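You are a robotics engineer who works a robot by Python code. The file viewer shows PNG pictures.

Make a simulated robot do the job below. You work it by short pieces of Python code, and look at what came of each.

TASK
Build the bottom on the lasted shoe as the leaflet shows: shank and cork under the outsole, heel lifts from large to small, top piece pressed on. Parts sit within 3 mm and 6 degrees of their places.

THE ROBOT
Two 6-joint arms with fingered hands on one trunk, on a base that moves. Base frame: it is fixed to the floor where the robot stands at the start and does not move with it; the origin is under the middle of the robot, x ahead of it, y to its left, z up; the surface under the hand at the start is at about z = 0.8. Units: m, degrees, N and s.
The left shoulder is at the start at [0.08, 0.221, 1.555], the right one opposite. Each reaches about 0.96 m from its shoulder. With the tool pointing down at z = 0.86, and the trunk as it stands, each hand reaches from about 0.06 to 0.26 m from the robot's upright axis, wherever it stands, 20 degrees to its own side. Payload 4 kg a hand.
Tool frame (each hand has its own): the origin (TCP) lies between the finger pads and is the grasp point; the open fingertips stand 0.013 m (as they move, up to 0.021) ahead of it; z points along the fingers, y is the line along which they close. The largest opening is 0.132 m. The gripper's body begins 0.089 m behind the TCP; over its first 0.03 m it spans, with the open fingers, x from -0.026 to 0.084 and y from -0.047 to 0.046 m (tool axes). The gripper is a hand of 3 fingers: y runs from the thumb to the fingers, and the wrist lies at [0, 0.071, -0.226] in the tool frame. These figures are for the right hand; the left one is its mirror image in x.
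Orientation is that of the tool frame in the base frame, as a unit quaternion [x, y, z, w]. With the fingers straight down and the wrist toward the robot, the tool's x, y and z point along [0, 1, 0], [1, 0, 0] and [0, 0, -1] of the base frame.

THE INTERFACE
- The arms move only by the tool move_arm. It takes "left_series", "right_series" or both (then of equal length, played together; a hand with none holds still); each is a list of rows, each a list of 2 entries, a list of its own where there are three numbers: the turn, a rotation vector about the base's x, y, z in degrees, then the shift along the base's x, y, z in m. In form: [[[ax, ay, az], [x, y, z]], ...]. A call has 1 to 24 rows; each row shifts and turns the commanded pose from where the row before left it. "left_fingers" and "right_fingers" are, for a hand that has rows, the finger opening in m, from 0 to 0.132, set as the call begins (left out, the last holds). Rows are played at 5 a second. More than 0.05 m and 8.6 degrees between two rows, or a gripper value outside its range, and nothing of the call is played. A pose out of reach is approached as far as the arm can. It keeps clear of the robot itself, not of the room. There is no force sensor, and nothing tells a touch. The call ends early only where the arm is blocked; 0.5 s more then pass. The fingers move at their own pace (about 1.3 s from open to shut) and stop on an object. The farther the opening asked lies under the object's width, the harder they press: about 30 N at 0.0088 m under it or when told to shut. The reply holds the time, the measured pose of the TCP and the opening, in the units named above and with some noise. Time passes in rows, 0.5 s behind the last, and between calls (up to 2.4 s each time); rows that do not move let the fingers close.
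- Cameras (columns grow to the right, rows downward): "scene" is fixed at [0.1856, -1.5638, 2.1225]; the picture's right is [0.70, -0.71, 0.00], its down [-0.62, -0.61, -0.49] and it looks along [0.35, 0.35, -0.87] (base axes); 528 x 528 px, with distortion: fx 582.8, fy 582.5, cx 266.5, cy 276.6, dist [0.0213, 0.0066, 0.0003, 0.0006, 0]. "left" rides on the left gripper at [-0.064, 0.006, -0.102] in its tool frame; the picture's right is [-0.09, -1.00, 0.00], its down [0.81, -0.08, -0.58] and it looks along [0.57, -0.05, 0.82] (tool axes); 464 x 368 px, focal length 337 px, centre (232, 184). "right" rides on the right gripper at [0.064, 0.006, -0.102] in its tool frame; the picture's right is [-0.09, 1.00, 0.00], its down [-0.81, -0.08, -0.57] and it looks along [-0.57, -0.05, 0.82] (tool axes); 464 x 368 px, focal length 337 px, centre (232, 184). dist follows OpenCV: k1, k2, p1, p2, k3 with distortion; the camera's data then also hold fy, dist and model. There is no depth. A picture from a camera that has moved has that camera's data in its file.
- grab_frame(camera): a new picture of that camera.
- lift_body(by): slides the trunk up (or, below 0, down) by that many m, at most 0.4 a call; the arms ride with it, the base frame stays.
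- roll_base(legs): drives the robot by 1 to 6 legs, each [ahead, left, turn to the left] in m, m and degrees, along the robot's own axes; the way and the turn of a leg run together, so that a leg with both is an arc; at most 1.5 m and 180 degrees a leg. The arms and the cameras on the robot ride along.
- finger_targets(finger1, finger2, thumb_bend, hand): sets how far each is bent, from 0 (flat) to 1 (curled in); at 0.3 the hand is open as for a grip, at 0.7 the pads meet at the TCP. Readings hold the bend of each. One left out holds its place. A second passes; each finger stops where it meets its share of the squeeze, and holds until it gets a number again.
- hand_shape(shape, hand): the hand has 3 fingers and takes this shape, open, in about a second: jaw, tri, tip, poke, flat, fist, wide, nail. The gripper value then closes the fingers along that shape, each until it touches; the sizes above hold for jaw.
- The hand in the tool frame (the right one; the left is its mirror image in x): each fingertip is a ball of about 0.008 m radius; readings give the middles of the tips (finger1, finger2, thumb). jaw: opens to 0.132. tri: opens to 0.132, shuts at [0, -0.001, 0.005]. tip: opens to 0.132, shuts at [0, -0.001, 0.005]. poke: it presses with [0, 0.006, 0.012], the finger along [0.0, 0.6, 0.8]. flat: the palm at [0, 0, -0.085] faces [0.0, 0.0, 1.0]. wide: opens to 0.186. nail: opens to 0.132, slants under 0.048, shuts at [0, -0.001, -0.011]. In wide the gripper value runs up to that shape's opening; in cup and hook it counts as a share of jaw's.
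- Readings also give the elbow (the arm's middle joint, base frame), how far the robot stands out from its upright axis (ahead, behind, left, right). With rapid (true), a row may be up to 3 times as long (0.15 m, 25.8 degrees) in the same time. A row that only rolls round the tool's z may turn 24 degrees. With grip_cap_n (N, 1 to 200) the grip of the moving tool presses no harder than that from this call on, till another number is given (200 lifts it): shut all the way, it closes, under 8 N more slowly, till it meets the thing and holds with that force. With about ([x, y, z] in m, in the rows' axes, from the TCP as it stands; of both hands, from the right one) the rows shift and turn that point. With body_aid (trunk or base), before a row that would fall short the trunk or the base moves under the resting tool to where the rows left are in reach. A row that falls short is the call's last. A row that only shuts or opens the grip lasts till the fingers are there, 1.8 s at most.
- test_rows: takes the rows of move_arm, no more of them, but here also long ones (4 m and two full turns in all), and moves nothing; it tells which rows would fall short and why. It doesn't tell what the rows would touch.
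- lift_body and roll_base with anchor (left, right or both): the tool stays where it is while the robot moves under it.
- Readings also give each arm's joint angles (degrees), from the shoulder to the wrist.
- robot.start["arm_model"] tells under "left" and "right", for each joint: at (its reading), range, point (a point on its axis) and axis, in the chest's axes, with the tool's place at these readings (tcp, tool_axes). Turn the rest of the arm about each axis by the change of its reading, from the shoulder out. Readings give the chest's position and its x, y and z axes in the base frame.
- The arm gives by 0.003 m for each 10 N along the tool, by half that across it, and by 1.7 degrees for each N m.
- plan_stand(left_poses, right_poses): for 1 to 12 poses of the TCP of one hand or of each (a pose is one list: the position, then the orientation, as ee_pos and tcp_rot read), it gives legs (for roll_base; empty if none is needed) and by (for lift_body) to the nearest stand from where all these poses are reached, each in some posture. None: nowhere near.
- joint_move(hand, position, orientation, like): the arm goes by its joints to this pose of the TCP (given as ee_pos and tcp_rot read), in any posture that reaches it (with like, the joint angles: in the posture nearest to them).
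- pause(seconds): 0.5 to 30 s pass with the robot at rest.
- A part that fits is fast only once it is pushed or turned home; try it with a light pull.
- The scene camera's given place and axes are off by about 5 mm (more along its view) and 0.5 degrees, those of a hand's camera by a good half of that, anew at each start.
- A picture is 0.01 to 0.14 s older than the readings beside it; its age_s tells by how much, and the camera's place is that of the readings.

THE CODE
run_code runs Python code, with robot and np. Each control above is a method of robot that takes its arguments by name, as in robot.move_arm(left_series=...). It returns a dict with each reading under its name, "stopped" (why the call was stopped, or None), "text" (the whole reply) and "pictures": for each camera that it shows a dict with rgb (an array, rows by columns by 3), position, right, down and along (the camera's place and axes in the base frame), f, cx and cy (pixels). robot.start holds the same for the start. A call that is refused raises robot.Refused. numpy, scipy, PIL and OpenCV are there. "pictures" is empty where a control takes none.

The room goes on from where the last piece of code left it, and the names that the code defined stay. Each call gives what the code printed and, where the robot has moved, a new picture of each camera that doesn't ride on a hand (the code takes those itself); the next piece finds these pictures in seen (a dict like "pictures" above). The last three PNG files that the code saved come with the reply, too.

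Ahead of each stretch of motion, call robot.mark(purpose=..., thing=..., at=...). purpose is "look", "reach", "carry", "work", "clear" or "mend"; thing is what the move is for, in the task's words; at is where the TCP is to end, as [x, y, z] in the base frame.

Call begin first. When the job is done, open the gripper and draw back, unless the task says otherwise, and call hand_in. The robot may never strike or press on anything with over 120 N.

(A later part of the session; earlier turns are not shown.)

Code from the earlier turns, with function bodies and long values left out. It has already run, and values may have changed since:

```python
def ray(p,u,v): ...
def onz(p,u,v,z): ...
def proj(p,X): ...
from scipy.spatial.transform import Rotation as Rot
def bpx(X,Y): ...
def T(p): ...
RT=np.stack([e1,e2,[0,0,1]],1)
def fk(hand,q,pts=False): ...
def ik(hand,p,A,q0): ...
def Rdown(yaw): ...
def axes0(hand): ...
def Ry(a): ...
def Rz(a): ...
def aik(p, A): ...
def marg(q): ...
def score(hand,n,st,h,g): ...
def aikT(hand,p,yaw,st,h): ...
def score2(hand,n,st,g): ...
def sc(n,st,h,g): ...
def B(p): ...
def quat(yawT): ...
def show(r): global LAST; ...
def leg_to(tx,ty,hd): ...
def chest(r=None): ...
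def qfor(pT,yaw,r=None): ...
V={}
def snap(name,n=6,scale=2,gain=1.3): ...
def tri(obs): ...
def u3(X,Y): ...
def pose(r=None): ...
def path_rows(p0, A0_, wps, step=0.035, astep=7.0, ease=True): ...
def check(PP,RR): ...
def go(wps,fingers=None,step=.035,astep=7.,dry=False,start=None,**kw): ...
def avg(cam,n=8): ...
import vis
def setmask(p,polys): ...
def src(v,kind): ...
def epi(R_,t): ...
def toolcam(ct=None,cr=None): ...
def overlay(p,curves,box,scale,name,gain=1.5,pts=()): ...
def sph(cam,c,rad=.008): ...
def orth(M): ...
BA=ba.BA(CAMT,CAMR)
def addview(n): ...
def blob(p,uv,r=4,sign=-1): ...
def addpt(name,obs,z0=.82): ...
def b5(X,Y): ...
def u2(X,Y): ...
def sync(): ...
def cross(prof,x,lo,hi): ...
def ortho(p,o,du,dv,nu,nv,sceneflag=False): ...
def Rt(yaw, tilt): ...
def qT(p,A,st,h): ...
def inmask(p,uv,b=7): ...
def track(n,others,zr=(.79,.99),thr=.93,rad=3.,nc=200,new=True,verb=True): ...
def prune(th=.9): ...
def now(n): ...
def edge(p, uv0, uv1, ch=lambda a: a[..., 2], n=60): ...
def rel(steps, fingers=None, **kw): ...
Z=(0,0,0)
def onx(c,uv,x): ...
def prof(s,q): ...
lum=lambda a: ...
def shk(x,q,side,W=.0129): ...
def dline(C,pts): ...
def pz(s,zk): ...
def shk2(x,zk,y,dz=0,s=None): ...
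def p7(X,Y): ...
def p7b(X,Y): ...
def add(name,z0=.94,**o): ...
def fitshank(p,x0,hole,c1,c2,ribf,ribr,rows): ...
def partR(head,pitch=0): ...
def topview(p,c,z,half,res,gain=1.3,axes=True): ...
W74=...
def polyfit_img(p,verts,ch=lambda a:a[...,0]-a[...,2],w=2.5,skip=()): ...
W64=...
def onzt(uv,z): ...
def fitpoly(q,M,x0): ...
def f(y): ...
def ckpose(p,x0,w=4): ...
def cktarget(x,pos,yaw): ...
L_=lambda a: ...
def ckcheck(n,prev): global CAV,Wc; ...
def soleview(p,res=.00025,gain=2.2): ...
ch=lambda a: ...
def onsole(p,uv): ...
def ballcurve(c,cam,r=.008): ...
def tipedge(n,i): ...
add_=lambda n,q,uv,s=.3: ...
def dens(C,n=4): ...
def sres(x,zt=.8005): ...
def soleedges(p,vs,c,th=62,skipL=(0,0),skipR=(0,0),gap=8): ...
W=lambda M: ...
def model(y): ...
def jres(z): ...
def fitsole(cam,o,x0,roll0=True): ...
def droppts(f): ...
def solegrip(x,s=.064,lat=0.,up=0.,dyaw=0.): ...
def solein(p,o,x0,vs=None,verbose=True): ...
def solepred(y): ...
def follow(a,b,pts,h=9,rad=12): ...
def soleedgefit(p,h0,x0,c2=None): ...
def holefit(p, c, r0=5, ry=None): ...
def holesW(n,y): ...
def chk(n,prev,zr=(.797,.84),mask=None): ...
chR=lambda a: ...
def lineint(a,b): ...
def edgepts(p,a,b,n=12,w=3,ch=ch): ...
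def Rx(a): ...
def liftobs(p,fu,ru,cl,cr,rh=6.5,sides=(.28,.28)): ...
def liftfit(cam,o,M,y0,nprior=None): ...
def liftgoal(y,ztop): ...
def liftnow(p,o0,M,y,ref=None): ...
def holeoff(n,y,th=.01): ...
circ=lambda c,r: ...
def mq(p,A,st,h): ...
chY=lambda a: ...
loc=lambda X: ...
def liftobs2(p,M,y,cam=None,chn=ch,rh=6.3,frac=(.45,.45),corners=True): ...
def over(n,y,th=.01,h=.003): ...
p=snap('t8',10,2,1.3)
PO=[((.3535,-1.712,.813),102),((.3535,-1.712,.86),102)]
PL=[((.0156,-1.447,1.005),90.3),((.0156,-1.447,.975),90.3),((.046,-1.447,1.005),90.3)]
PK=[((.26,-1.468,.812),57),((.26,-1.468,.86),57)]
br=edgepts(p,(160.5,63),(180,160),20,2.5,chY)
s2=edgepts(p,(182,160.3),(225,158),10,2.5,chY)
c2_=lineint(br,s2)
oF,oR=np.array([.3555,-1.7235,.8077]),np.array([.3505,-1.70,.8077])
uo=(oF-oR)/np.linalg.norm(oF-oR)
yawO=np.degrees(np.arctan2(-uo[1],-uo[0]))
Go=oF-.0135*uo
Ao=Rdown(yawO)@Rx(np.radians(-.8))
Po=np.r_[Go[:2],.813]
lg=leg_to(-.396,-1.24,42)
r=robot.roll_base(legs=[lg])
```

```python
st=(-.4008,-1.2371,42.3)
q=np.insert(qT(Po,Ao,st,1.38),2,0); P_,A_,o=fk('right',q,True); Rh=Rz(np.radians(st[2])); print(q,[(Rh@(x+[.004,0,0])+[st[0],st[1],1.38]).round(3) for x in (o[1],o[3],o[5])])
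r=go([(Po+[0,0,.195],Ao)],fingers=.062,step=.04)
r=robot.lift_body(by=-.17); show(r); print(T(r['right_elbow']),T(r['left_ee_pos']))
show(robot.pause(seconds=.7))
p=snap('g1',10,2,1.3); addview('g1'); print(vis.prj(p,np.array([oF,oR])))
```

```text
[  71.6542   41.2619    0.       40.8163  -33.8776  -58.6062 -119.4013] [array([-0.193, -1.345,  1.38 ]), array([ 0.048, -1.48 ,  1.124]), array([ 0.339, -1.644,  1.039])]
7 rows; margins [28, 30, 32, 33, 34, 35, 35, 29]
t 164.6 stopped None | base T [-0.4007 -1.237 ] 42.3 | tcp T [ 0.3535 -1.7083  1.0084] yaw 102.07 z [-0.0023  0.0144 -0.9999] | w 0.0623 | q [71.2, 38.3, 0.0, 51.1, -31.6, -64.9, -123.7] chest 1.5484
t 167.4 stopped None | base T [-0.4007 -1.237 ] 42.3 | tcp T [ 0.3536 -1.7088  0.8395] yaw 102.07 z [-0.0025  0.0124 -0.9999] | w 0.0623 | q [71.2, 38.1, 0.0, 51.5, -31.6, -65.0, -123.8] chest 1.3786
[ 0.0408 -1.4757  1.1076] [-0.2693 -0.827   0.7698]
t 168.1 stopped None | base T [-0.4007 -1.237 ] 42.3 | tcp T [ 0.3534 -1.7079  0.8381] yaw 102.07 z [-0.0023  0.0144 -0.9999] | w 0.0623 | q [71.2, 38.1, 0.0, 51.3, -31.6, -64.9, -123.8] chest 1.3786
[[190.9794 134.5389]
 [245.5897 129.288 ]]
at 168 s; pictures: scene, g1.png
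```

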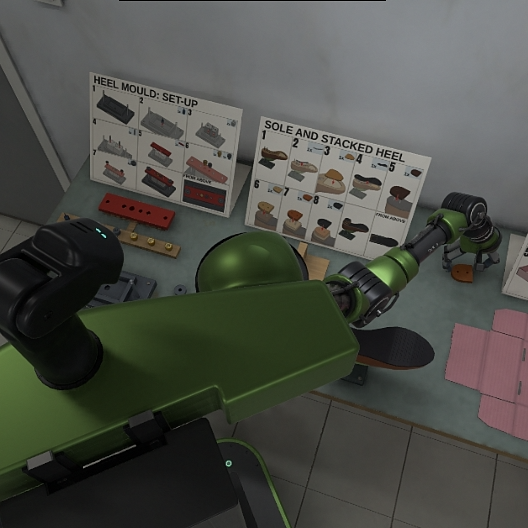

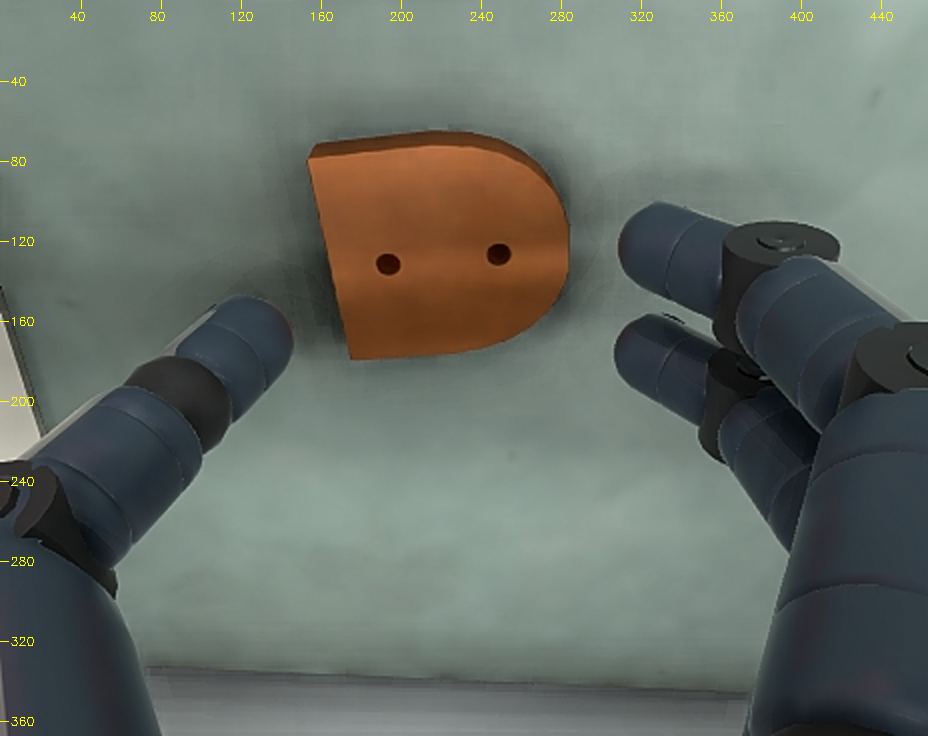

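```python
chO=lambda a:a[...,0]-.7*a[...,1]
fo=holefit(p,np.array([193.8,131.7]),5.7)[:2]; ro=holefit(p,np.array([249,126.7]),5.7)[:2]; print(fo,ro)
br=edgepts(p,(153.5,79),(175,180),20,2.5,chO); s1=edgepts(p,(156,78.7),(205,73.5),10,2,chO); s2=edgepts(p,(177,180),(220,177),10,2.5,chO); bt=edgepts(p,(158,71.5),(205,66),10,2,chO)
c1_,c2_=lineint(br,s1),lineint(br,s2); print(c1_,c2_)
for ZO in (.807,.808,.809):
    F,R_=onz(p,*fo,ZO),onz(p,*ro,ZO); uo=(F-R_)/np.linalg.norm(F-R_); vo=np.array([-uo[1],uo[0],0]); loc=lambda X:np.array([(X-F)@uo,(X-F)@vo])
    d=vis.rays(p,bt.mean(0)); t=((onz(p,*s1.mean(0),ZO)-p['position'])@vo)/(d@vo)
    print(ZO,np.linalg.norm(F-R_).round(5),np.degrees(np.arctan2(-uo[1],-uo[0])).round(2),loc(onz(p,*c1_,ZO)),loc(onz(p,*c2_,ZO)),'bottom',(p['position']+d*t)[2].round(4))
ZO=.808; F,R_=onz(p,*fo,ZO),onz(p,*ro,ZO); uo=(F-R_)/np.linalg.norm(F-R_); vo=np.array([-uo[1],uo[0],0])
cen=np.array([232,122.])
for a in range(-20,61,10):
    d=np.array([np.cos(np.radians(a)),np.sin(np.radians(a))]); e=edge(p,cen+d*46,cen+d*60,chO); print(a,loc(onz(p,*e,ZO)).round(4),end='; ')
```

```text
[193.6699 131.7412] [248.956  126.7805]
[153.0175  78.8935] [174.9173 180.1574]
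0.807 0.02431 101.6 [ 0.0126 -0.0245] [0.0128 0.0245] bottom 0.7983
0.808 0.02413 101.6 [ 0.0125 -0.0243] [0.0128 0.0243] bottom 0.7993
0.809 0.02395 101.6 [ 0.0124 -0.0242] [0.0127 0.0241] bottom 0.8004
-20 [-0.0381 -0.009 ]; -10 [-0.039 -0.005]; 0 [-0.0391 -0.0008]; 10 [-0.0391  0.0035]; 20 [-0.0384  0.008 ]; 30 [-0.0366  0.012 ]; 40 [-0.034   0.0156]; 50 [-0.0308  0.0186]; 60 [-0.0271  0.0208];
at 168 s; pictures: none, as the robot has not moved
```

```python
OM=dict(F=np.zeros(3),R=np.array([-.024,0,0]),CL=np.array([.0126,.02425,0]),CR=np.array([.0126,-.02425,0]))
ZO=.8083; F,R_=onz(p,*fo,ZO),onz(p,*ro,ZO); yawO=101.6; Ao=Rdown(yawO)@Rx(np.radians(-.8)); Po=np.r_[(F-.0124*uo)[:2],ZO+.005]-Rdown(yawO)@[0,-.0005,0]; print(Po-now('g1')[0])
r=go([(Po+[0,0,.008],Ao),(Po,Ao)],fingers=.057,step=.01,start=now('g1'))
r=rel([Z,Z]); print(r['right_fingertips'])
p=snap('g2',8,2,1.3); addview('g2'); tc=toolcam(*BA.mount())
P_,A_=now('g2'); yo=np.r_[A_.T@(F-P_),Rot.from_matrix(A_.T@np.stack([uo,vo,[0,0,1]],1)).as_rotvec()]
oo,yo=liftobs2(p,OM,yo,chn=chO)
```

```text
[-0.002  -0.0015 -0.0239]
4 rows; margins [28, 27, 26, 24, 23]
t 169.3 stopped None | base T [-0.4007 -1.237 ] 42.3 | tcp T [ 0.3514 -1.7112  0.8148] yaw 101.45 z [-0.0044  0.0127 -0.9999] | w 0.0565 | q [71.4, 39.1, 0.0, 45.7, -33.1, -61.1, -120.6] chest 1.3786
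t 169.8 stopped None | base T [-0.4007 -1.237 ] 42.3 | tcp T [ 0.3513 -1.711   0.8147] yaw 101.56 z [-0.0064  0.0129 -0.9999] | w 0.0571 | q [71.3, 39.0, 0.0, 45.7, -33.2, -61.1, -120.6] chest 1.3786
[[0.012, 0.0372, 0.0053], [-0.0121, 0.0365, 0.0054], [-0.0002, -0.0365, 0.0044]]
F [ 0.0005 -0.013   0.0055] u [ 0.003 -1.    -0.019] n [-0.001  0.019 -1.   ] res [ 0.1  0.  -0.1  0.  -0.  -0.  -0.1 -0. ]
F [ 0.0006 -0.013   0.0054] u [ 0.003 -1.    -0.016] n [ 0.001  0.016 -1.   ] res [ 0.  -0.1  0.   0.  -0.   0.  -0.   0. ]
at 170 s; pictures: scene, g2.png
```

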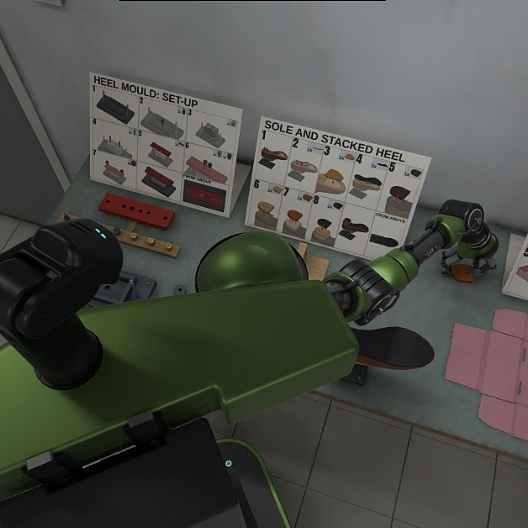

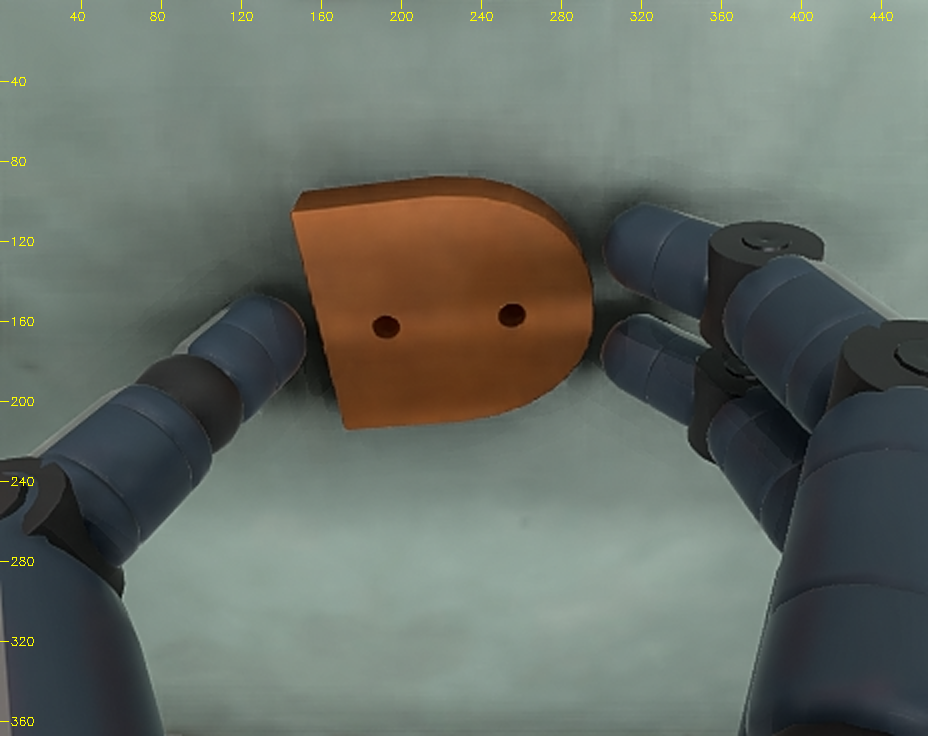

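```python
r=rel([(0,0,-.0003),Z,Z],fingers=.042,grip_cap_n=6); print(r['right_fingertips'])
robot.mark(purpose='carry',thing='orange heel lift',at=B([.0156,-1.448,.977]).tolist())
r=rel([(0,0,.004),(-.001,0,.008),(-.002,.001,.008),Z]); print(r['right_fingertips'])
p=snap('g3',8,2,1.3); addview('g3')
oo3,yo3=liftobs2(p,OM,yo,chn=chO)
```

```text
t 171.2 stopped None | base T [-0.4007 -1.237 ] 42.3 | tcp T [ 0.3511 -1.7114  0.8147] yaw 101.45 z [-0.0064  0.0129 -0.9999] | w 0.047 | q [71.3, 39.0, 0.0, 45.8, -33.3, -61.1, -120.6] chest 1.3786
[[0.0128, 0.0313, 0.0045], [-0.0128, 0.0303, 0.0052], [0.0, -0.033, 0.0039]]
t 172.3 stopped None | base T [-0.4007 -1.237 ] 42.3 | tcp T [ 0.3486 -1.7085  0.8333] yaw 101.56 z [-0.0062  0.0149 -0.9999] | w 0.0468 | q [71.4, 37.4, 0.0, 51.9, -31.8, -65.0, -123.4] chest 1.3786
[[0.0128, 0.0313, 0.0045], [-0.0128, 0.0303, 0.0052], [0.0, -0.033, 0.0039]]
F [ 0.0002 -0.0134  0.0051] u [ 0.004 -1.    -0.021] n [ 0.006  0.021 -1.   ] res [-0.  -0.1  0.   0.  -0.   0.  -0.   0.1]
F [ 0.     -0.0134  0.0054] u [-0.014 -1.     0.01 ] n [ 0.005 -0.01  -1.   ] res [ 0.1 -0.2 -0.   0.1 -0.   0.1 -0.   0.1]
at 172 s; pictures: scene, g3.png
```

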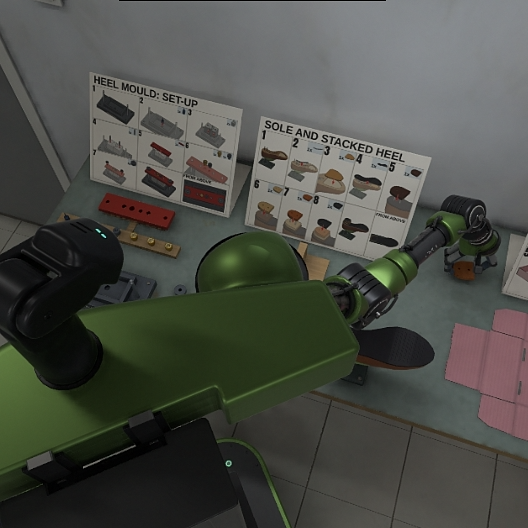

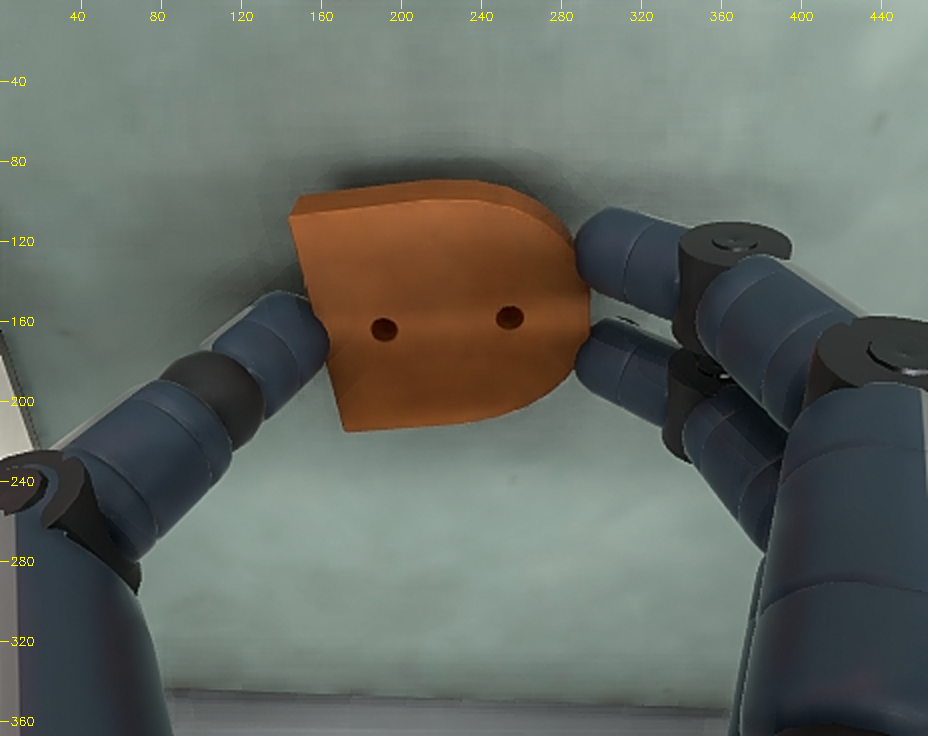

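```python
sh=follow(V['g2'],V['g3'],[oo[k] for k in oo],6); print(sh.round(2))
oo3={k:oo[k]+sh[i,:2] for i,k in enumerate(oo)}; yo3=liftfit(tc,oo3,OM,yo)
Pt,At=liftgoal(yo3,BA.X['pinF'][2]+.013); print(Pt,At[:,2],np.degrees(np.arctan2(At[1,1],At[0,1])))
show(robot.lift_body(by=.155))
r=go([((.2,-1.57,1.002),Rdown(95)),(Pt+[.03,0,.006],At)],step=.04,astep=7)
show(robot.pause(seconds=.6))
p=snap('g4',10,2,1.3); addview('g4'); print(vis.prj(p,np.array([BA.X['pinF'],BA.X['pinR']])))
print(follow(V['g3'],p,[oo3['F'],oo3['R']],8).round(2))
```

```text
[[-0.99  1.36  0.96]
 [-0.99  1.18  0.98]
 [-0.1   1.27  0.98]
 [-1.19  1.89  0.97]]
F [ 0.     -0.0134  0.0054] u [-0.007 -1.    -0.006] n [ 0.005  0.006 -1.   ] res [ 0.2 -0.  -0.1  0.  -0.1  0.  -0.1 -0. ]
[ 0.0156 -1.4473  0.9974] [-0.0054  0.0061 -1.    ] 89.79212349286144
t 174.7 stopped None | base T [-0.4007 -1.237 ] 42.3 | tcp T [ 0.3492 -1.7085  0.9878] yaw 101.56 z [-0.0062  0.0149 -0.9999] | w 0.0468 | q [71.4, 37.5, 0.0, 51.7, -31.8, -65.0, -123.4] chest 1.5339
12 rows; margins [29, 37, 38, 37, 34, 31, 28, 25, 23, 21, 19, 17, 16]
t 177.7 stopped None | base T [-0.4007 -1.237 ] 42.3 | tcp T [ 0.0425 -1.4471  1.0061] yaw 89.77 z [-0.0015  0.0024 -1.    ] | w 0.0469 | q [49.2, -21.8, 0.0, 128.3, -40.1, -98.3, -105.9] chest 1.5328
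t 178.3 stopped None | base T [-0.4007 -1.237 ] 42.3 | tcp T [ 0.0422 -1.4473  1.0061] yaw 89.77 z [-0.0049  0.0053 -1.    ] | w 0.0469 | q [49.3, -21.7, 0.0, 128.2, -40.0, -98.5, -106.1] chest 1.5328
[[186.1572  77.4086]
 [247.5898  70.8258]]
[[ 0.2  -0.21  0.9 ]
 [ 0.08 -0.02  0.96]]
at 178 s; pictures: scene, g4.png
```

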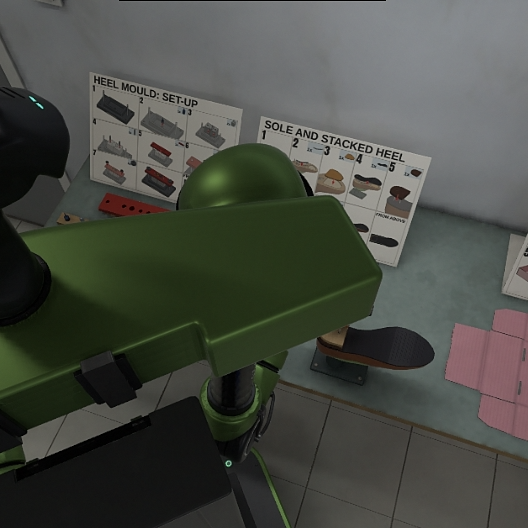

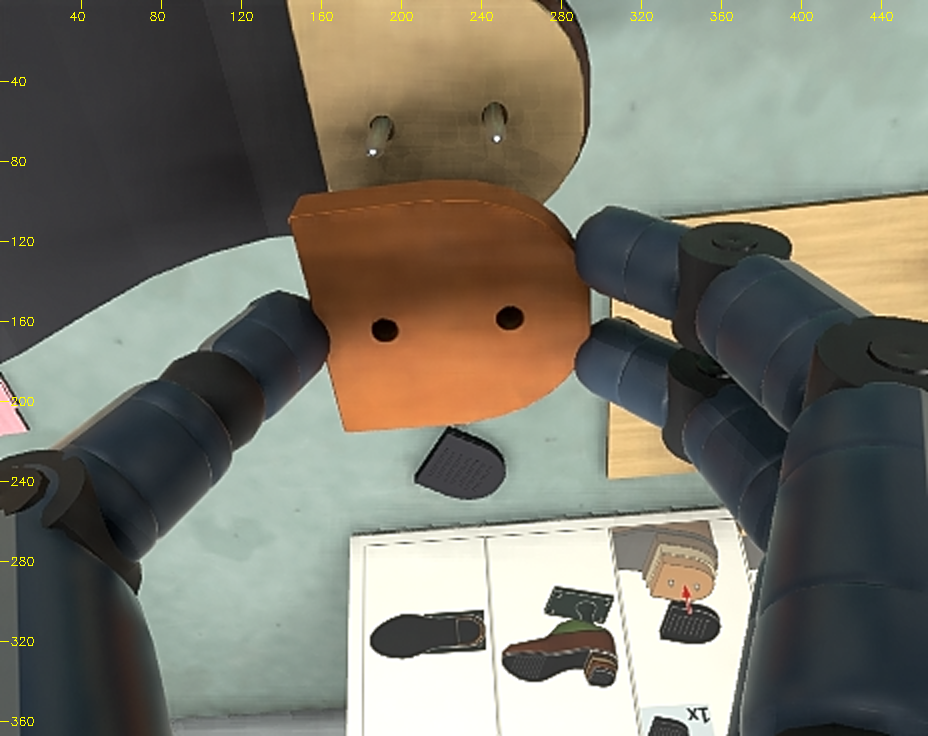

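```python
ORM=[[(138,95),(230,85),(280,100),(300,125),(300,190),(255,215),(166,221)],[(0,222),(62,175),(125,141),(168,150),(168,190),(74,295),(92,368),(0,368)],[(464,150),(400,105),(290,97),(282,190),(340,235),(382,280),(362,368),(464,368)]]
setmask(p,ORM+[[(140,0),(300,0),(300,100),(160,100)]])
tF=blob(p,(186,76),2.6,1); tR=blob(p,(248,69.3),2.6,1); print(tF,tR)
add_('g4','pinF',tF,.2); add_('g4','pinR',tR,.2)
BA.solve(verbose=False); sync()
track('g4',['t4','t5','t8'],(.797,1.),thr=.93,rad=4)
BA.solve(verbose=False); prune(); BA.solve(verbose=['g4']); sync(); print(BA.res[('g4','pinF')],BA.res[('g4','pinR')],BA.X['pinF'],BA.X['pinR'])
tc=toolcam(*BA.mount())
oo4,yo4=liftobs2(p,OM,yo3,chn=chO); ya=liftfit(tc,oo3,OM,yo3)
print(holeoff('g4',yo4),holeoff('g4',ya))
yo4=(yo4+ya)/2
r=over('g4',yo4)
p=snap('g5',10,2,1.3); addview('g5'); ORM2=ORM+[[(140,45),(280,45),(300,100),(160,100)]]; setmask(p,ORM2)
track('g5',['g4','t5','t6','t8'],(.797,1.0),thr=.93,rad=5,nc=300)
BA.solve(verbose=False); prune(); BA.solve(verbose=['g4','g5']); sync(); print(holeoff('g5',yo4)); print(follow(V['g4'],p,[oo3['F'],oo3['R']],8).round(2))
```

```text
[185.8456  75.5608] [247.9904  68.8431]
g4 old 92 new 36
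mount mm [ 1.17  0.61 -2.59] deg [0.38 0.07 0.33] f,k [0.0005 0.0005] pts 1240
  g4 115 med 0.1 [ 0.9  -0.21 -0.77] [-0.04  0.11 -0.09]
[ 0.1602 -0.0123] [ 0.0034 -0.0439] [ 0.0155 -1.4606  0.9789] [ 0.0154 -1.4366  0.979 ]
F [-0.0003 -0.0133  0.0056] u [-0.009 -1.    -0.005] n [ 0.011  0.005 -1.   ] res [-0.1 -0.1  0.1  0.   0.   0.   0.1  0.1]
F [-0.0003 -0.0133  0.0058] u [-0.013 -1.     0.007] n [ 0.01  -0.007 -1.   ] res [-0.  -0.2  0.   0.1 -0.   0.1 -0.   0.1]
F [-0.     -0.0134  0.0054] u [-0.007 -1.    -0.006] n [ 0.005  0.006 -1.   ] res [ 0.2 -0.  -0.1  0.  -0.1  0.  -0.1 -0. ]
[[ 0.0279 -0.0005  0.0103]
 [ 0.0278 -0.0005  0.0105]] [[ 0.0276 -0.0006  0.0107]
 [ 0.0276 -0.0006  0.0106]]
[-0.0277  0.0005 -0.0075] -0.08749571100965313
t 179.1 stopped None | base T [-0.4007 -1.237 ] 42.3 | tcp T [ 0.0353 -1.4465  1.0064] yaw 89.77 z [-0.0049  0.0053 -1.    ] | w 0.0469 | q [49.3, -23.0, 0.0, 129.1, -40.0, -98.1, -105.8] chest 1.5328
g5 old 112 new 36
mount mm [ 1.16  0.61 -2.61] deg [0.39 0.07 0.33] f,k [0.0004 0.0005] pts 1271
  g4 136 med 0.1 [ 0.88 -0.16 -0.67] [-0.03  0.11 -0.09]
  g5 134 med 0.11 [ 0.23 -0.34 -0.64] [ 0.05 -0.06 -0.05]
[[0.0196 0.0003 0.01  ]
 [0.0196 0.0003 0.0101]]
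[[ 0.01  0.01  1.  ]
 [-0.02  0.04  1.  ]]
at 179 s; pictures: scene, g5.png
```

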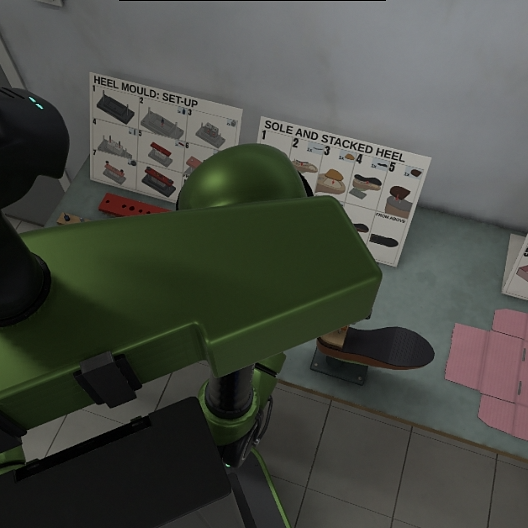

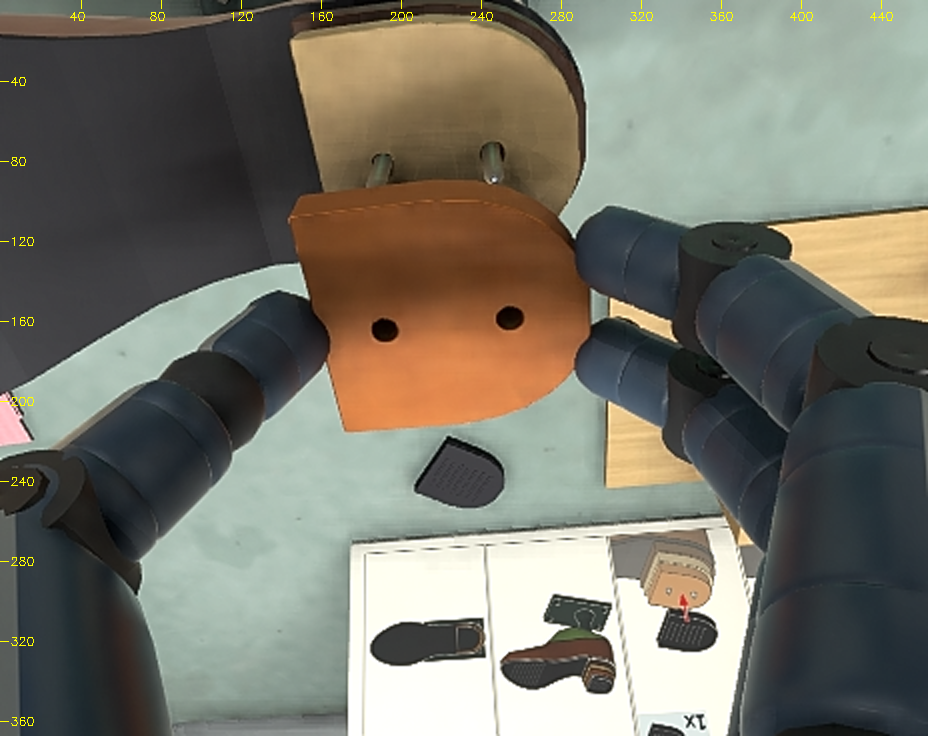

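```python
print(r['text'])
d=-holeoff('g5',yo4).mean(0)
rows=[[[0,0,0],(RT@x).tolist()] for x in (d*[1,1,0]+[0,0,-.007],np.array([0,0,-.02]))]
print(robot.test_rows(right_series=rows)['text'])
```

```text
clock: 179.1
left_ee_pos: [0.12, -0.862, 0.9249]
left_tcp_rot: [0.185, 0.951, 0.243, 0.047]
left_grip_width: 0.132
left_shape: jaw
left_bend: [0.3, 0.3, 0.3]
left_fingertips: [[-0.0116, 0.0743, 0.005], [0.0128, 0.0741, 0.0047], [-0.0006, -0.0752, 0.0036]]
left_joint angles: [-0.2, -21.3, 0.0, 115.4, -0.1, -105.4, 0.2]
left_elbow: [-0.0259, -1.2203, 1.1703]
right_ee_pos: [0.6658, -1.2846, 1.0064]
right_tcp_rot: [-0.223, 0.975, 0.002, -0.003]
right_grip_width: 0.0469
right_shape: jaw
right_bend: [0.56, 0.56, 0.56]
right_fingertips: [[0.0128, 0.0313, 0.0045], [-0.0128, 0.0303, 0.0052], [0.0, -0.033, 0.0039]]
right_joint angles: [49.3, -23.0, 0.0, 129.1, -40.0, -98.1, -105.8]
right_elbow: [0.3164, -1.3326, 1.1729]
right hand out of reach, approached as far as the arm can: row 2 (row 2: the arm would meet the robot's body; short by 0.011 m and 0.0 degrees)
right joints allow a turn about the tool's z of: [20.0, 0.0]
trunk travel left (down, up): [-0.786, 0.054]
robot x, y, heading: [0.1821, -1.2875, 68.3]
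stands out: [0.448, 0.29, 0.293, 0.504]
chest position: [0.1873, -1.2865, 1.5328]
chest axes: [[0.3733, 0.9277, -0.0005], [-0.9277, 0.3733, 0.0], [0.0002, 0.0004, 1.0]]
right hand would fall short: row 1, 2 (row 1: the arm would meet the robot's body; short by 0.021 m and 0.0 degrees; the last pose is in reach with the trunk moved by -0.1 m; with body_aid the robot looks for a place from which the rows are in reach)
right fingertips at the last pose, as now bent (base frame): [[0.625, -1.271, 0.973], [0.647, -1.261, 0.973], [0.664, -1.324, 0.974]]
at 179 s; pictures: scene
```

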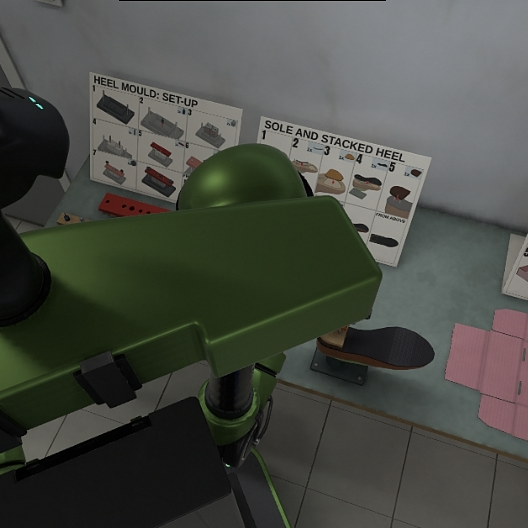

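```python
def elb(p_,y,s_,h):
    q=qT(p_,Rdown(y),s_,h)
    if q is None: return 0
    return round(float(np.hypot(*fk('right',np.insert(q,2,0),True)[2][3][:2])),3)
print('now',elb((.035,-1.447,1.006),90,st,1.533),elb((.015,-1.447,.98),90,st,1.533))
for e2_ in (-1.237,-1.2,-1.17,-1.14,-1.11):
    for hd in (30,35,40):
        s_=(-.40,e2_,hd)
        print(e2_,hd,'elbow',min(elb(p_,y,s_,1.533) for p_,y in PL),'place',min(mq(p_,y,s_,1.533)[0] for p_,y in PL),'black',[[mq(p_,y,s_,h)[0] for p_,y in PK] for h in (1.533,1.49)])
```

```text
now 0.136 0.117
-1.237 30 elbow 0.171 place 10 black [[1, 19], [20, 11]]
-1.237 35 elbow 0.15 place 13 black [[11, 18], [19, 11]]
-1.237 40 elbow 0.126 place 16 black [[16, 19], [19, 12]]
-1.2 30 elbow 0.157 place 15 black [[-3, 21], [22, 14]]
-1.2 35 elbow 0.136 place 18 black [[8, 21], [22, 14]]
-1.2 40 elbow 0.118 place 17 black [[13, 22], [22, 15]]
-1.17 30 elbow 0.15 place 19 black [[-99, 24], [22, 16]]
-1.17 35 elbow 0.133 place 19 black [[4, 24], [25, 16]]
-1.17 40 elbow 0.122 place 18 black [[9, 24], [25, 17]]
-1.14 30 elbow 0.15 place 21 black [[-99, 21], [19, 18]]
-1.14 35 elbow 0.139 place 20 black [[-99, 24], [23, 19]]
-1.14 40 elbow 0.134 place 20 black [[2, 27], [25, 20]]
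-1.11 30 elbow 0.157 place 22 black [[-99, 17], [15, 21]]
-1.11 35 elbow 0.15 place 22 black [[-99, 21], [19, 22]]
-1.11 40 elbow 0.151 place 22 black [[-99, 23], [21, 22]]
at 179 s; pictures: none, as the robot has not moved
```

```python
s_=(-.402,-1.105,33)
for h in (1.533,1.5,1.485): print(h,'elbow',[elb(p_,y,s_,h) for p_,y in PL],'place',[mq(p_,y,s_,h)[0] for p_,y in PL],'black',[mq(p_,y,s_,h)[0] for p_,y in PK])
lg=leg_to(*s_); print(lg)
for t_ in (.25,.5,.75): s2_=np.array(st)+(np.array(s_)-st)*t_; print(elb((.035,-1.447,1.006),90,s2_,1.533),end=' ')
```

```text
1.533 elbow [0.161, 0.156, 0.188] place [22, 27, 26] black [-99, 18]
1.5 elbow [0.169, 0.161, 0.197] place [18, 22, 21] black [11, 24]
1.485 elbow [0.175, 0.165, 0.203] place [16, 20, 20] black [18, 21]
[0.07972940468282406, 0.10542143400689735, -9.299999999999997]
0.141 0.151 0.163
at 179 s; pictures: none, as the robot has not moved
```

```python
robot.mark(purpose='carry',thing='orange heel lift',at=B([.0156,-1.448,.977]).tolist())
r=robot.roll_base(legs=[lg],anchor='right'); show(r); print([l for l in r['text'].split('\n') if 'reach' in l or 'anchor' in l or 'short' in l])
show(robot.pause(seconds=.6))
p=snap('g6',10,2,1.3); addview('g6'); setmask(p,ORM2)
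BA.views['g6']['sig']=np.r_[[.002]*3,[np.radians(.25)]*3]
track('g6',['g5','g4','t5','t8'],(.797,1.0),thr=.93,rad=6,new=False)
BA.solve(verbose=False); prune(); BA.solve(verbose=['g6']); sync(); print(holeoff('g6',yo4)); print(follow(V['g4'],p,[oo3['F'],oo3['R']],8).round(2))
```

```text
t 182.6 stopped None | base T [-0.3974 -1.1077] 33.2 | tcp T [ 0.0371 -1.4484  1.0065] yaw 89.9 z [-0.0054  0.0033 -1.    ] | w 0.0469 | q [60.3, -14.7, 0.0, 122.9, -34.9, -87.8, -122.5] chest 1.5325
[]
t 183.2 stopped None | base T [-0.3974 -1.1078] 33.2 | tcp T [ 0.037  -1.4481  1.0064] yaw 89.88 z [-0.0054  0.0033 -1.    ] | w 0.0469 | q [60.2, -14.7, 0.0, 122.9, -34.9, -87.8, -122.5] chest 1.5325
g6 old 136 new 0
mount mm [ 1.13  0.67 -2.6 ] deg [0.39 0.06 0.33] f,k [0.0004 0.0005] pts 1271
  g6 123 med 0.11 [-0.02  0.7  -0.98] [0.05 0.03 0.01]
[[ 0.0212 -0.0005  0.0102]
 [ 0.0211 -0.0006  0.0102]]
[[ 0.11 -0.    1.  ]
 [ 0.05 -0.    1.  ]]
at 183 s; pictures: scene, g6.png
```

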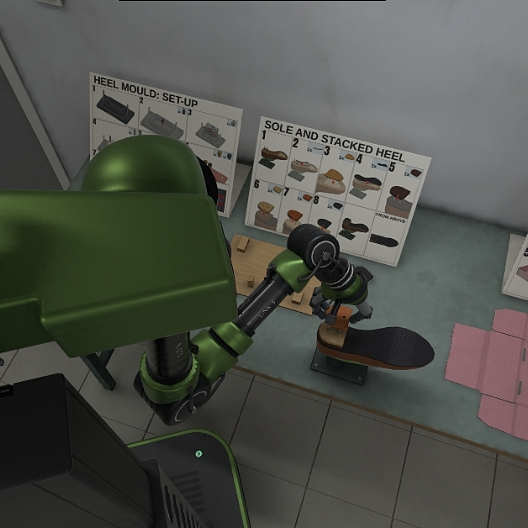

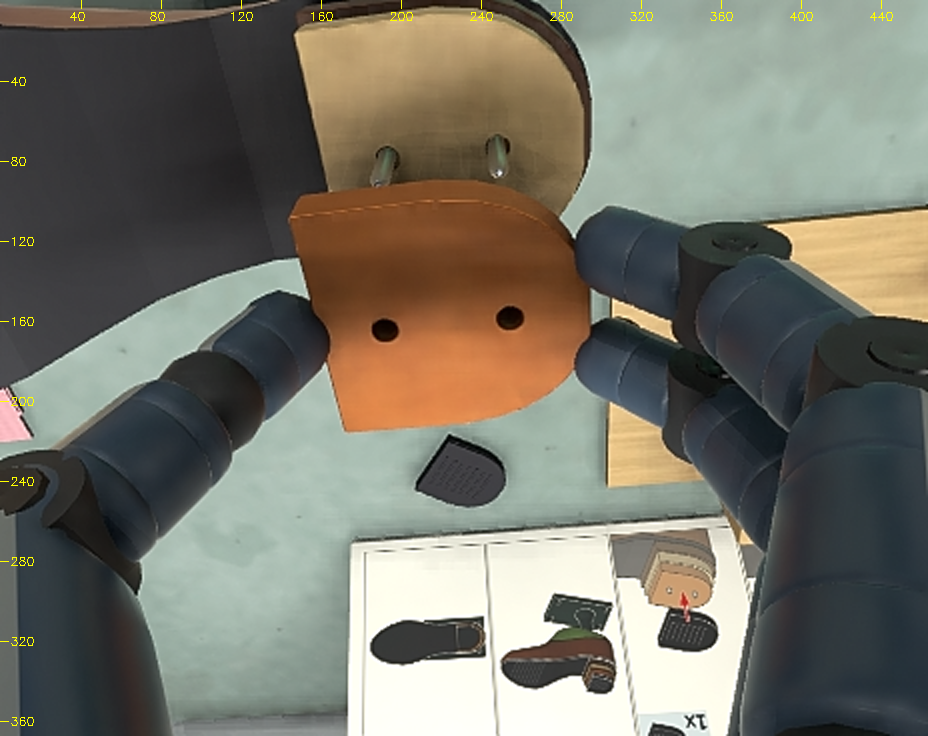

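```python
st=(-.3974,-1.1078,33.2)
d=-holeoff('g6',yo4).mean(0)
rows=[[[0,0,0],(RT@x).tolist()] for x in (d*[1,1,0]+[0,0,-.007],np.array([0,0,-.022]),np.array([0,0,.04]))]
t_=robot.test_rows(right_series=rows)['text']; print(t_)
if 'fall short' not in t_:
    r=over('g6',yo4)
    p=snap('g7',10,2,1.3); addview('g7'); setmask(p,ORM2)
    track('g7',['g6','g5','g4','t5','t6','t8'],(.797,1.0),thr=.93,rad=5)
    BA.solve(verbose=False); prune(); BA.solve(verbose=['g7']); sync(); print(holeoff('g7',yo4)); print(follow(V['g4'],p,[oo3['F'],oo3['R']],8).round(2))
```

```text
every row is in reach
right fingertips at the last pose, as now bent (base frame): [[0.625, -1.271, 1.011], [0.646, -1.261, 1.011], [0.663, -1.324, 1.012]]
[-0.0211  0.0006 -0.0072] -0.2824978006366328
t 184.4 stopped None | base T [-0.3974 -1.1078] 33.2 | tcp T [ 0.0157 -1.4469  0.9991] yaw 89.88 z [-0.0054  0.0033 -1.    ] | w 0.0469 | q [62.3, -17.9, 0.0, 124.2, -34.2, -85.2, -123.1] chest 1.5325
g7 old 145 new 37
mount mm [ 1.1   0.66 -2.6 ] deg [0.39 0.06 0.33] f,k [0.0004 0.0005] pts 1303
  g7 165 med 0.11 [ 0.62 -0.5  -0.95] [ 0.04 -0.06 -0.04]
[[ 0.0002 -0.0005  0.0033]
 [ 0.0001 -0.0006  0.0033]]
[[0.09 0.03 1.  ]
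 [0.03 0.01 1.  ]]
at 184 s; pictures: scene, g7.png
```

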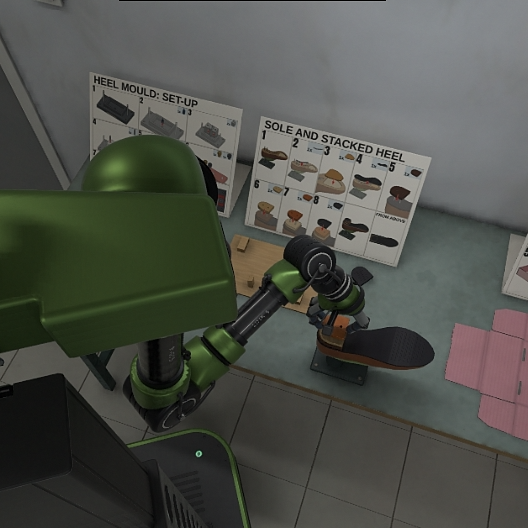

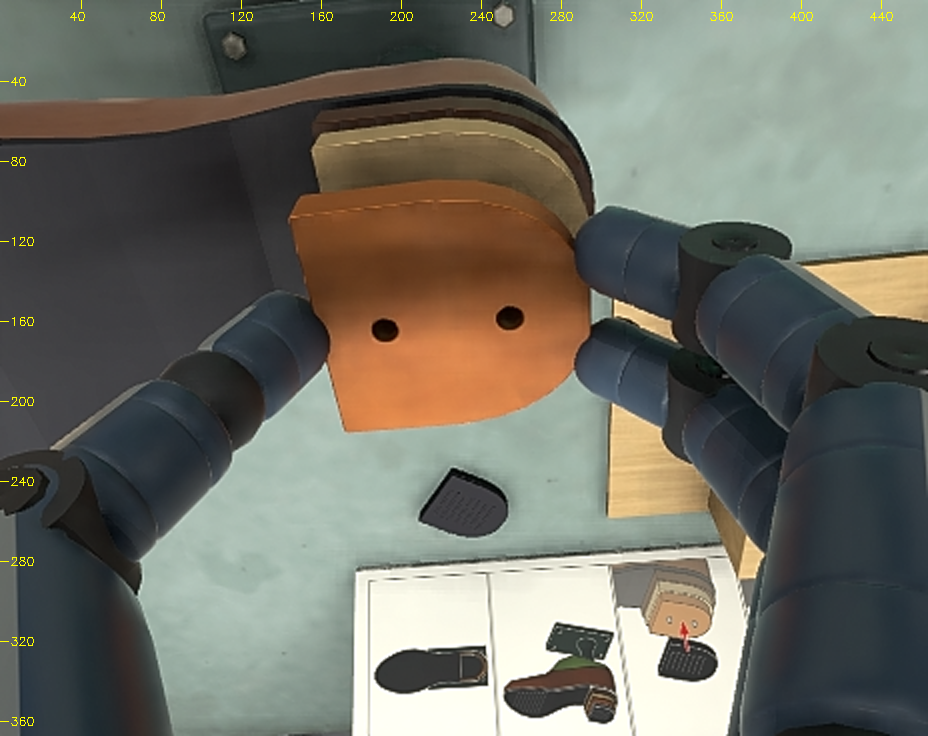

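```python
r=rel([(.0001,.0003,-.0015),(0,0,-.0025),(0,0,-.003),(0,0,-.0025),Z])
p=chk('g8',['g7','g6','t6','t7'],(.797,1.),ORM2); print(holeoff('g8',yo4)); print(follow(V['g7'],p,[oo3[k] for k in oo3],8).round(2))
```

```text
t 185.9 stopped None | base T [-0.3974 -1.1078] 33.2 | tcp T [ 0.0158 -1.4474  0.9894] yaw 89.88 z [-0.0058  0.0014 -1.    ] | w 0.0469 | q [62.2, -18.3, 0.0, 122.9, -34.4, -83.8, -122.0] chest 1.5325
g8 old 150 new 0
mount mm [ 1.09  0.66 -2.61] deg [0.39 0.06 0.33] f,k [0.0004 0.0004] pts 1303
  g8 129 med 0.12 [-0.03 -0.39 -0.03] [ 0.09 -0.03 -0.04]
[ 0.0153 -1.4471  0.9884]
[[ 0.      0.0001 -0.0061]
 [-0.0001  0.0001 -0.0061]]
[[-0.02  0.16  0.99]
 [ 0.03  0.18  0.98]
 [ 0.02 -0.04  1.  ]
 [-0.03 -0.01  0.99]]
at 186 s; pictures: scene, g8.png
```

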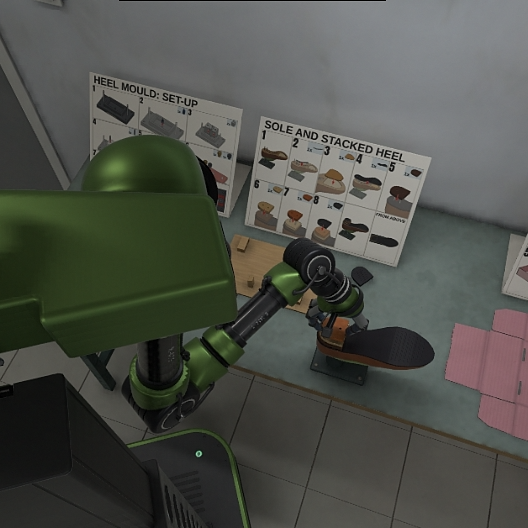

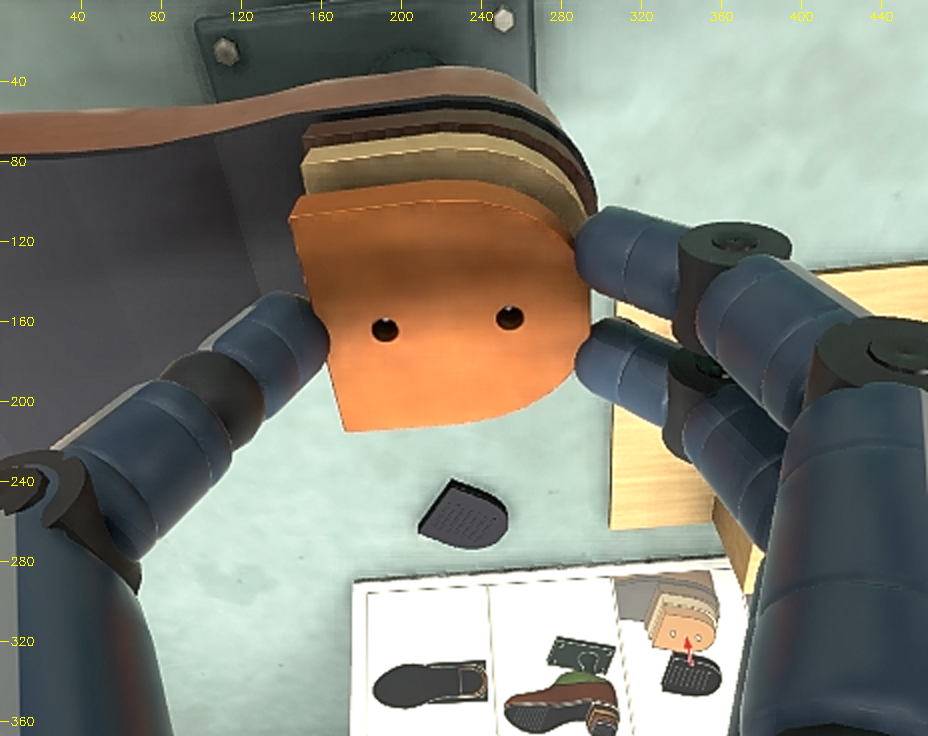

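```python
r=rel([(0,0,-.003),(0,0,-.004),(0,0,-.0026),(0,0,-.0012),Z])
p=snap('g9',6,2,1.3); addview('g9')
robot.mark(purpose='clear',thing='orange heel lift',at=B([.016,-1.447,1.025]).tolist())
r=rel([Z,Z],fingers=.06)
r=rel([(0,0,.012),(0,0,.02),(.002,0,.014),Z])
p=snap('g10',10,2,1.3); addview('g10'); print(vis.prj(p,np.array([BA.X['pinF'],BA.X['pinR']])))
```

```text
t 187.0 stopped None | base T [-0.3974 -1.1078] 33.2 | tcp T [ 0.0156 -1.4467  0.9793] yaw 89.9 z [-0.0034  0.0029 -1.    ] | w 0.0469 | q [62.3, -18.4, 0.0, 121.4, -34.5, -82.4, -121.1] chest 1.5325
t 188.4 stopped None | base T [-0.3974 -1.1078] 33.2 | tcp T [ 0.0162 -1.4477  0.9786] yaw 89.88 z [-0.0058  0.0014 -1.    ] | w 0.0593 | q [62.3, -18.5, 0.0, 121.3, -34.5, -82.3, -121.0] chest 1.5325
t 189.5 stopped None | base T [-0.3974 -1.1078] 33.2 | tcp T [ 0.0169 -1.4472  1.0249] yaw 89.88 z [-0.0034  0.0029 -1.    ] | w 0.0593 | q [62.0, -16.9, 0.0, 127.8, -34.3, -89.1, -125.4] chest 1.5325
[[199.2175 117.9288]
 [249.5208 113.0077]]
at 190 s; pictures: scene, g9.png, g10.png
```

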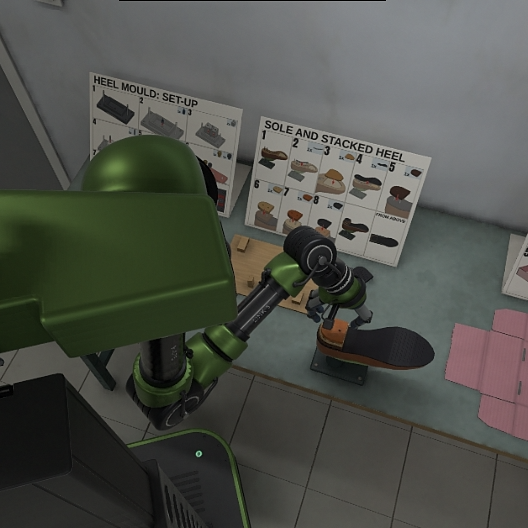

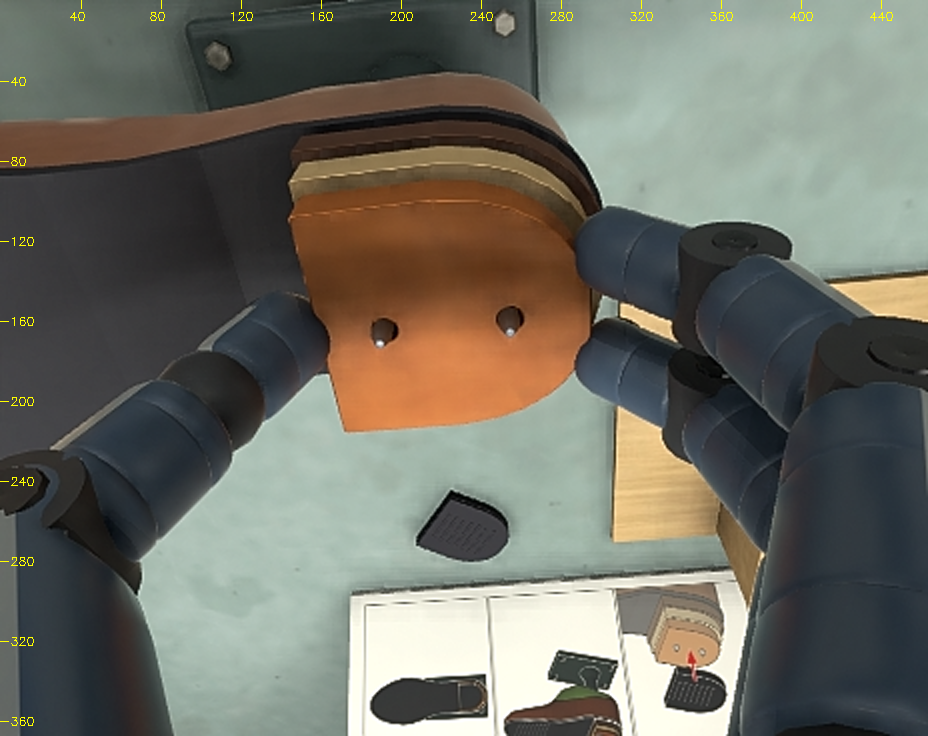

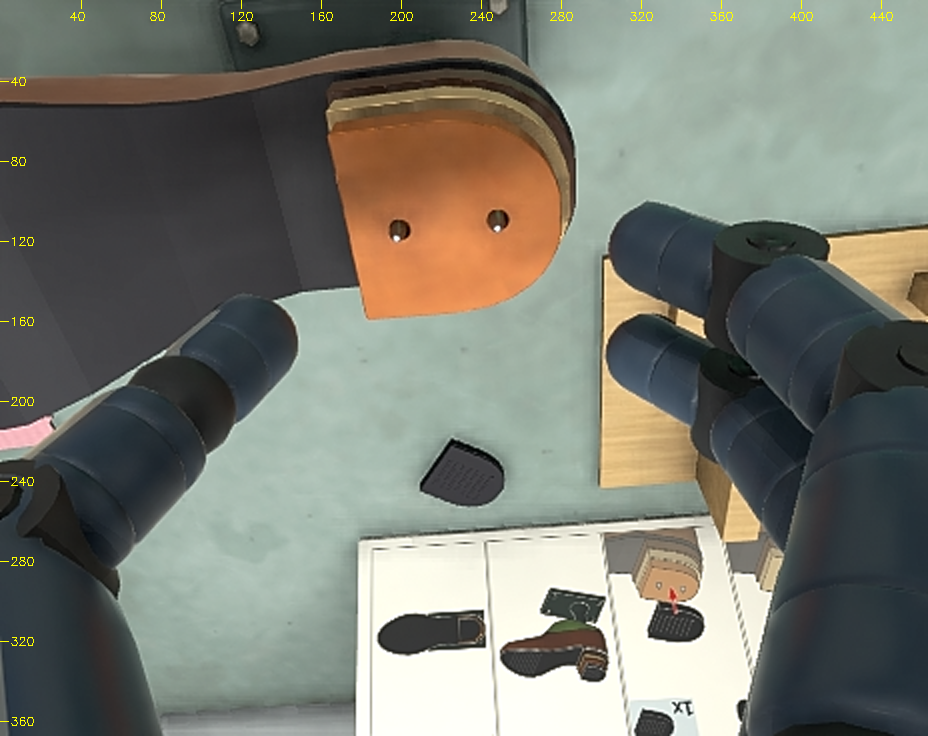

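```python
setmask(p,W64+ORM[1:]+[[(150,15),(295,15),(295,165),(175,165)]])
add_('g10','pinF',blob(p,(198,119),2.4,1),.25); add_('g10','pinR',blob(p,(248.5,114),2.4,1),.25)
track('g10',['g8','g7','t8','t7'],(.797,1.),thr=.93,rad=4,new=False)
q=V['g9']; setmask(q,ORM2); add_('g9','pinF',blob(q,(190.2,171.7),2.4,1),.25); add_('g9','pinR',blob(q,(255,166),2.4,1),.25); track('g9',['g8','t7'],(.797,1.),thr=.93,rad=4,new=False)
BA.solve(verbose=False); prune(); BA.solve(verbose=['g9','g10']); sync(); print(BA.X['pinF'],BA.X['pinR'],BA.res[('g9','pinF')],BA.res[('g10','pinF')])
print('in hand',holeoff('g9',yo4,0))
d_=BA.X['pinF']-BA.X['pinR']; Rw=Rz(np.arctan2(d_[1],d_[0]))
o10,yw=liftobs2(p,OM,np.r_[BA.X['pinF']-[0,0,.005],Rot.from_matrix(Rw).as_rotvec()],cam=p,chn=chO,rh=5.2)
print(yw[:3]-BA.X['pinF'])
# layer edges on the near side in g9, on the planes of each layer's straight side
a=np.clip(q['rgb'],0,255); overlay(q,[],(135,35,255,125),9,'z.png',1.6)
for nm,hw,x in (('orange',.02425,185),('tan',.0267,185),('brown',.029,185)):
    print(nm,[(v,round(float(onx(q,(x,v),BA.X['pinF'][0]-hw)[2]),4)) for v in {'orange':(104,94),'tan':(86,77.5),'brown':(72,64)}[nm]])
```

```text
g10 old 143 new 0
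g9 old 124 new 0
mount mm [ 1.09  0.77 -2.59] deg [0.4  0.04 0.31] f,k [0.0005 0.0003] pts 1303
  g9 114 med 0.13 [ 0.22 -0.17 -0.05] [-0.02  0.07 -0.01]
  g10 132 med 0.13 [-0.08  0.69 -0.87] [-0.04  0.06 -0.03]
[ 0.0153 -1.4605  0.9788] [ 0.0153 -1.4365  0.9788] [-0.0777  0.2683] [-0.0406  0.1266]
in hand [[ 0.0002  0.0002 -0.0055]
 [ 0.0001  0.0002 -0.0055]]
F [ 0.0153 -1.4601  0.9738] u [ 0.005 -1.    -0.007] n [-0.001 -0.007  1.   ] res [-0.  0.  0. -0.  0. -0.  0. -0.]
F [ 0.0154 -1.4601  0.9735] u [ 0.01  -1.    -0.026] n [-0.002 -0.026  1.   ] res [ 0.1 -0.1 -0.   0.  -0.   0.  -0.   0. ]
[ 0.      0.0004 -0.0053]
orange [(104, 0.9745), (94, 0.9644)]
tan [(86, 0.963), (77.5, 0.9526)]
brown [(72, 0.9534), (64, 0.9417)]
at 190 s; pictures: z.png
```

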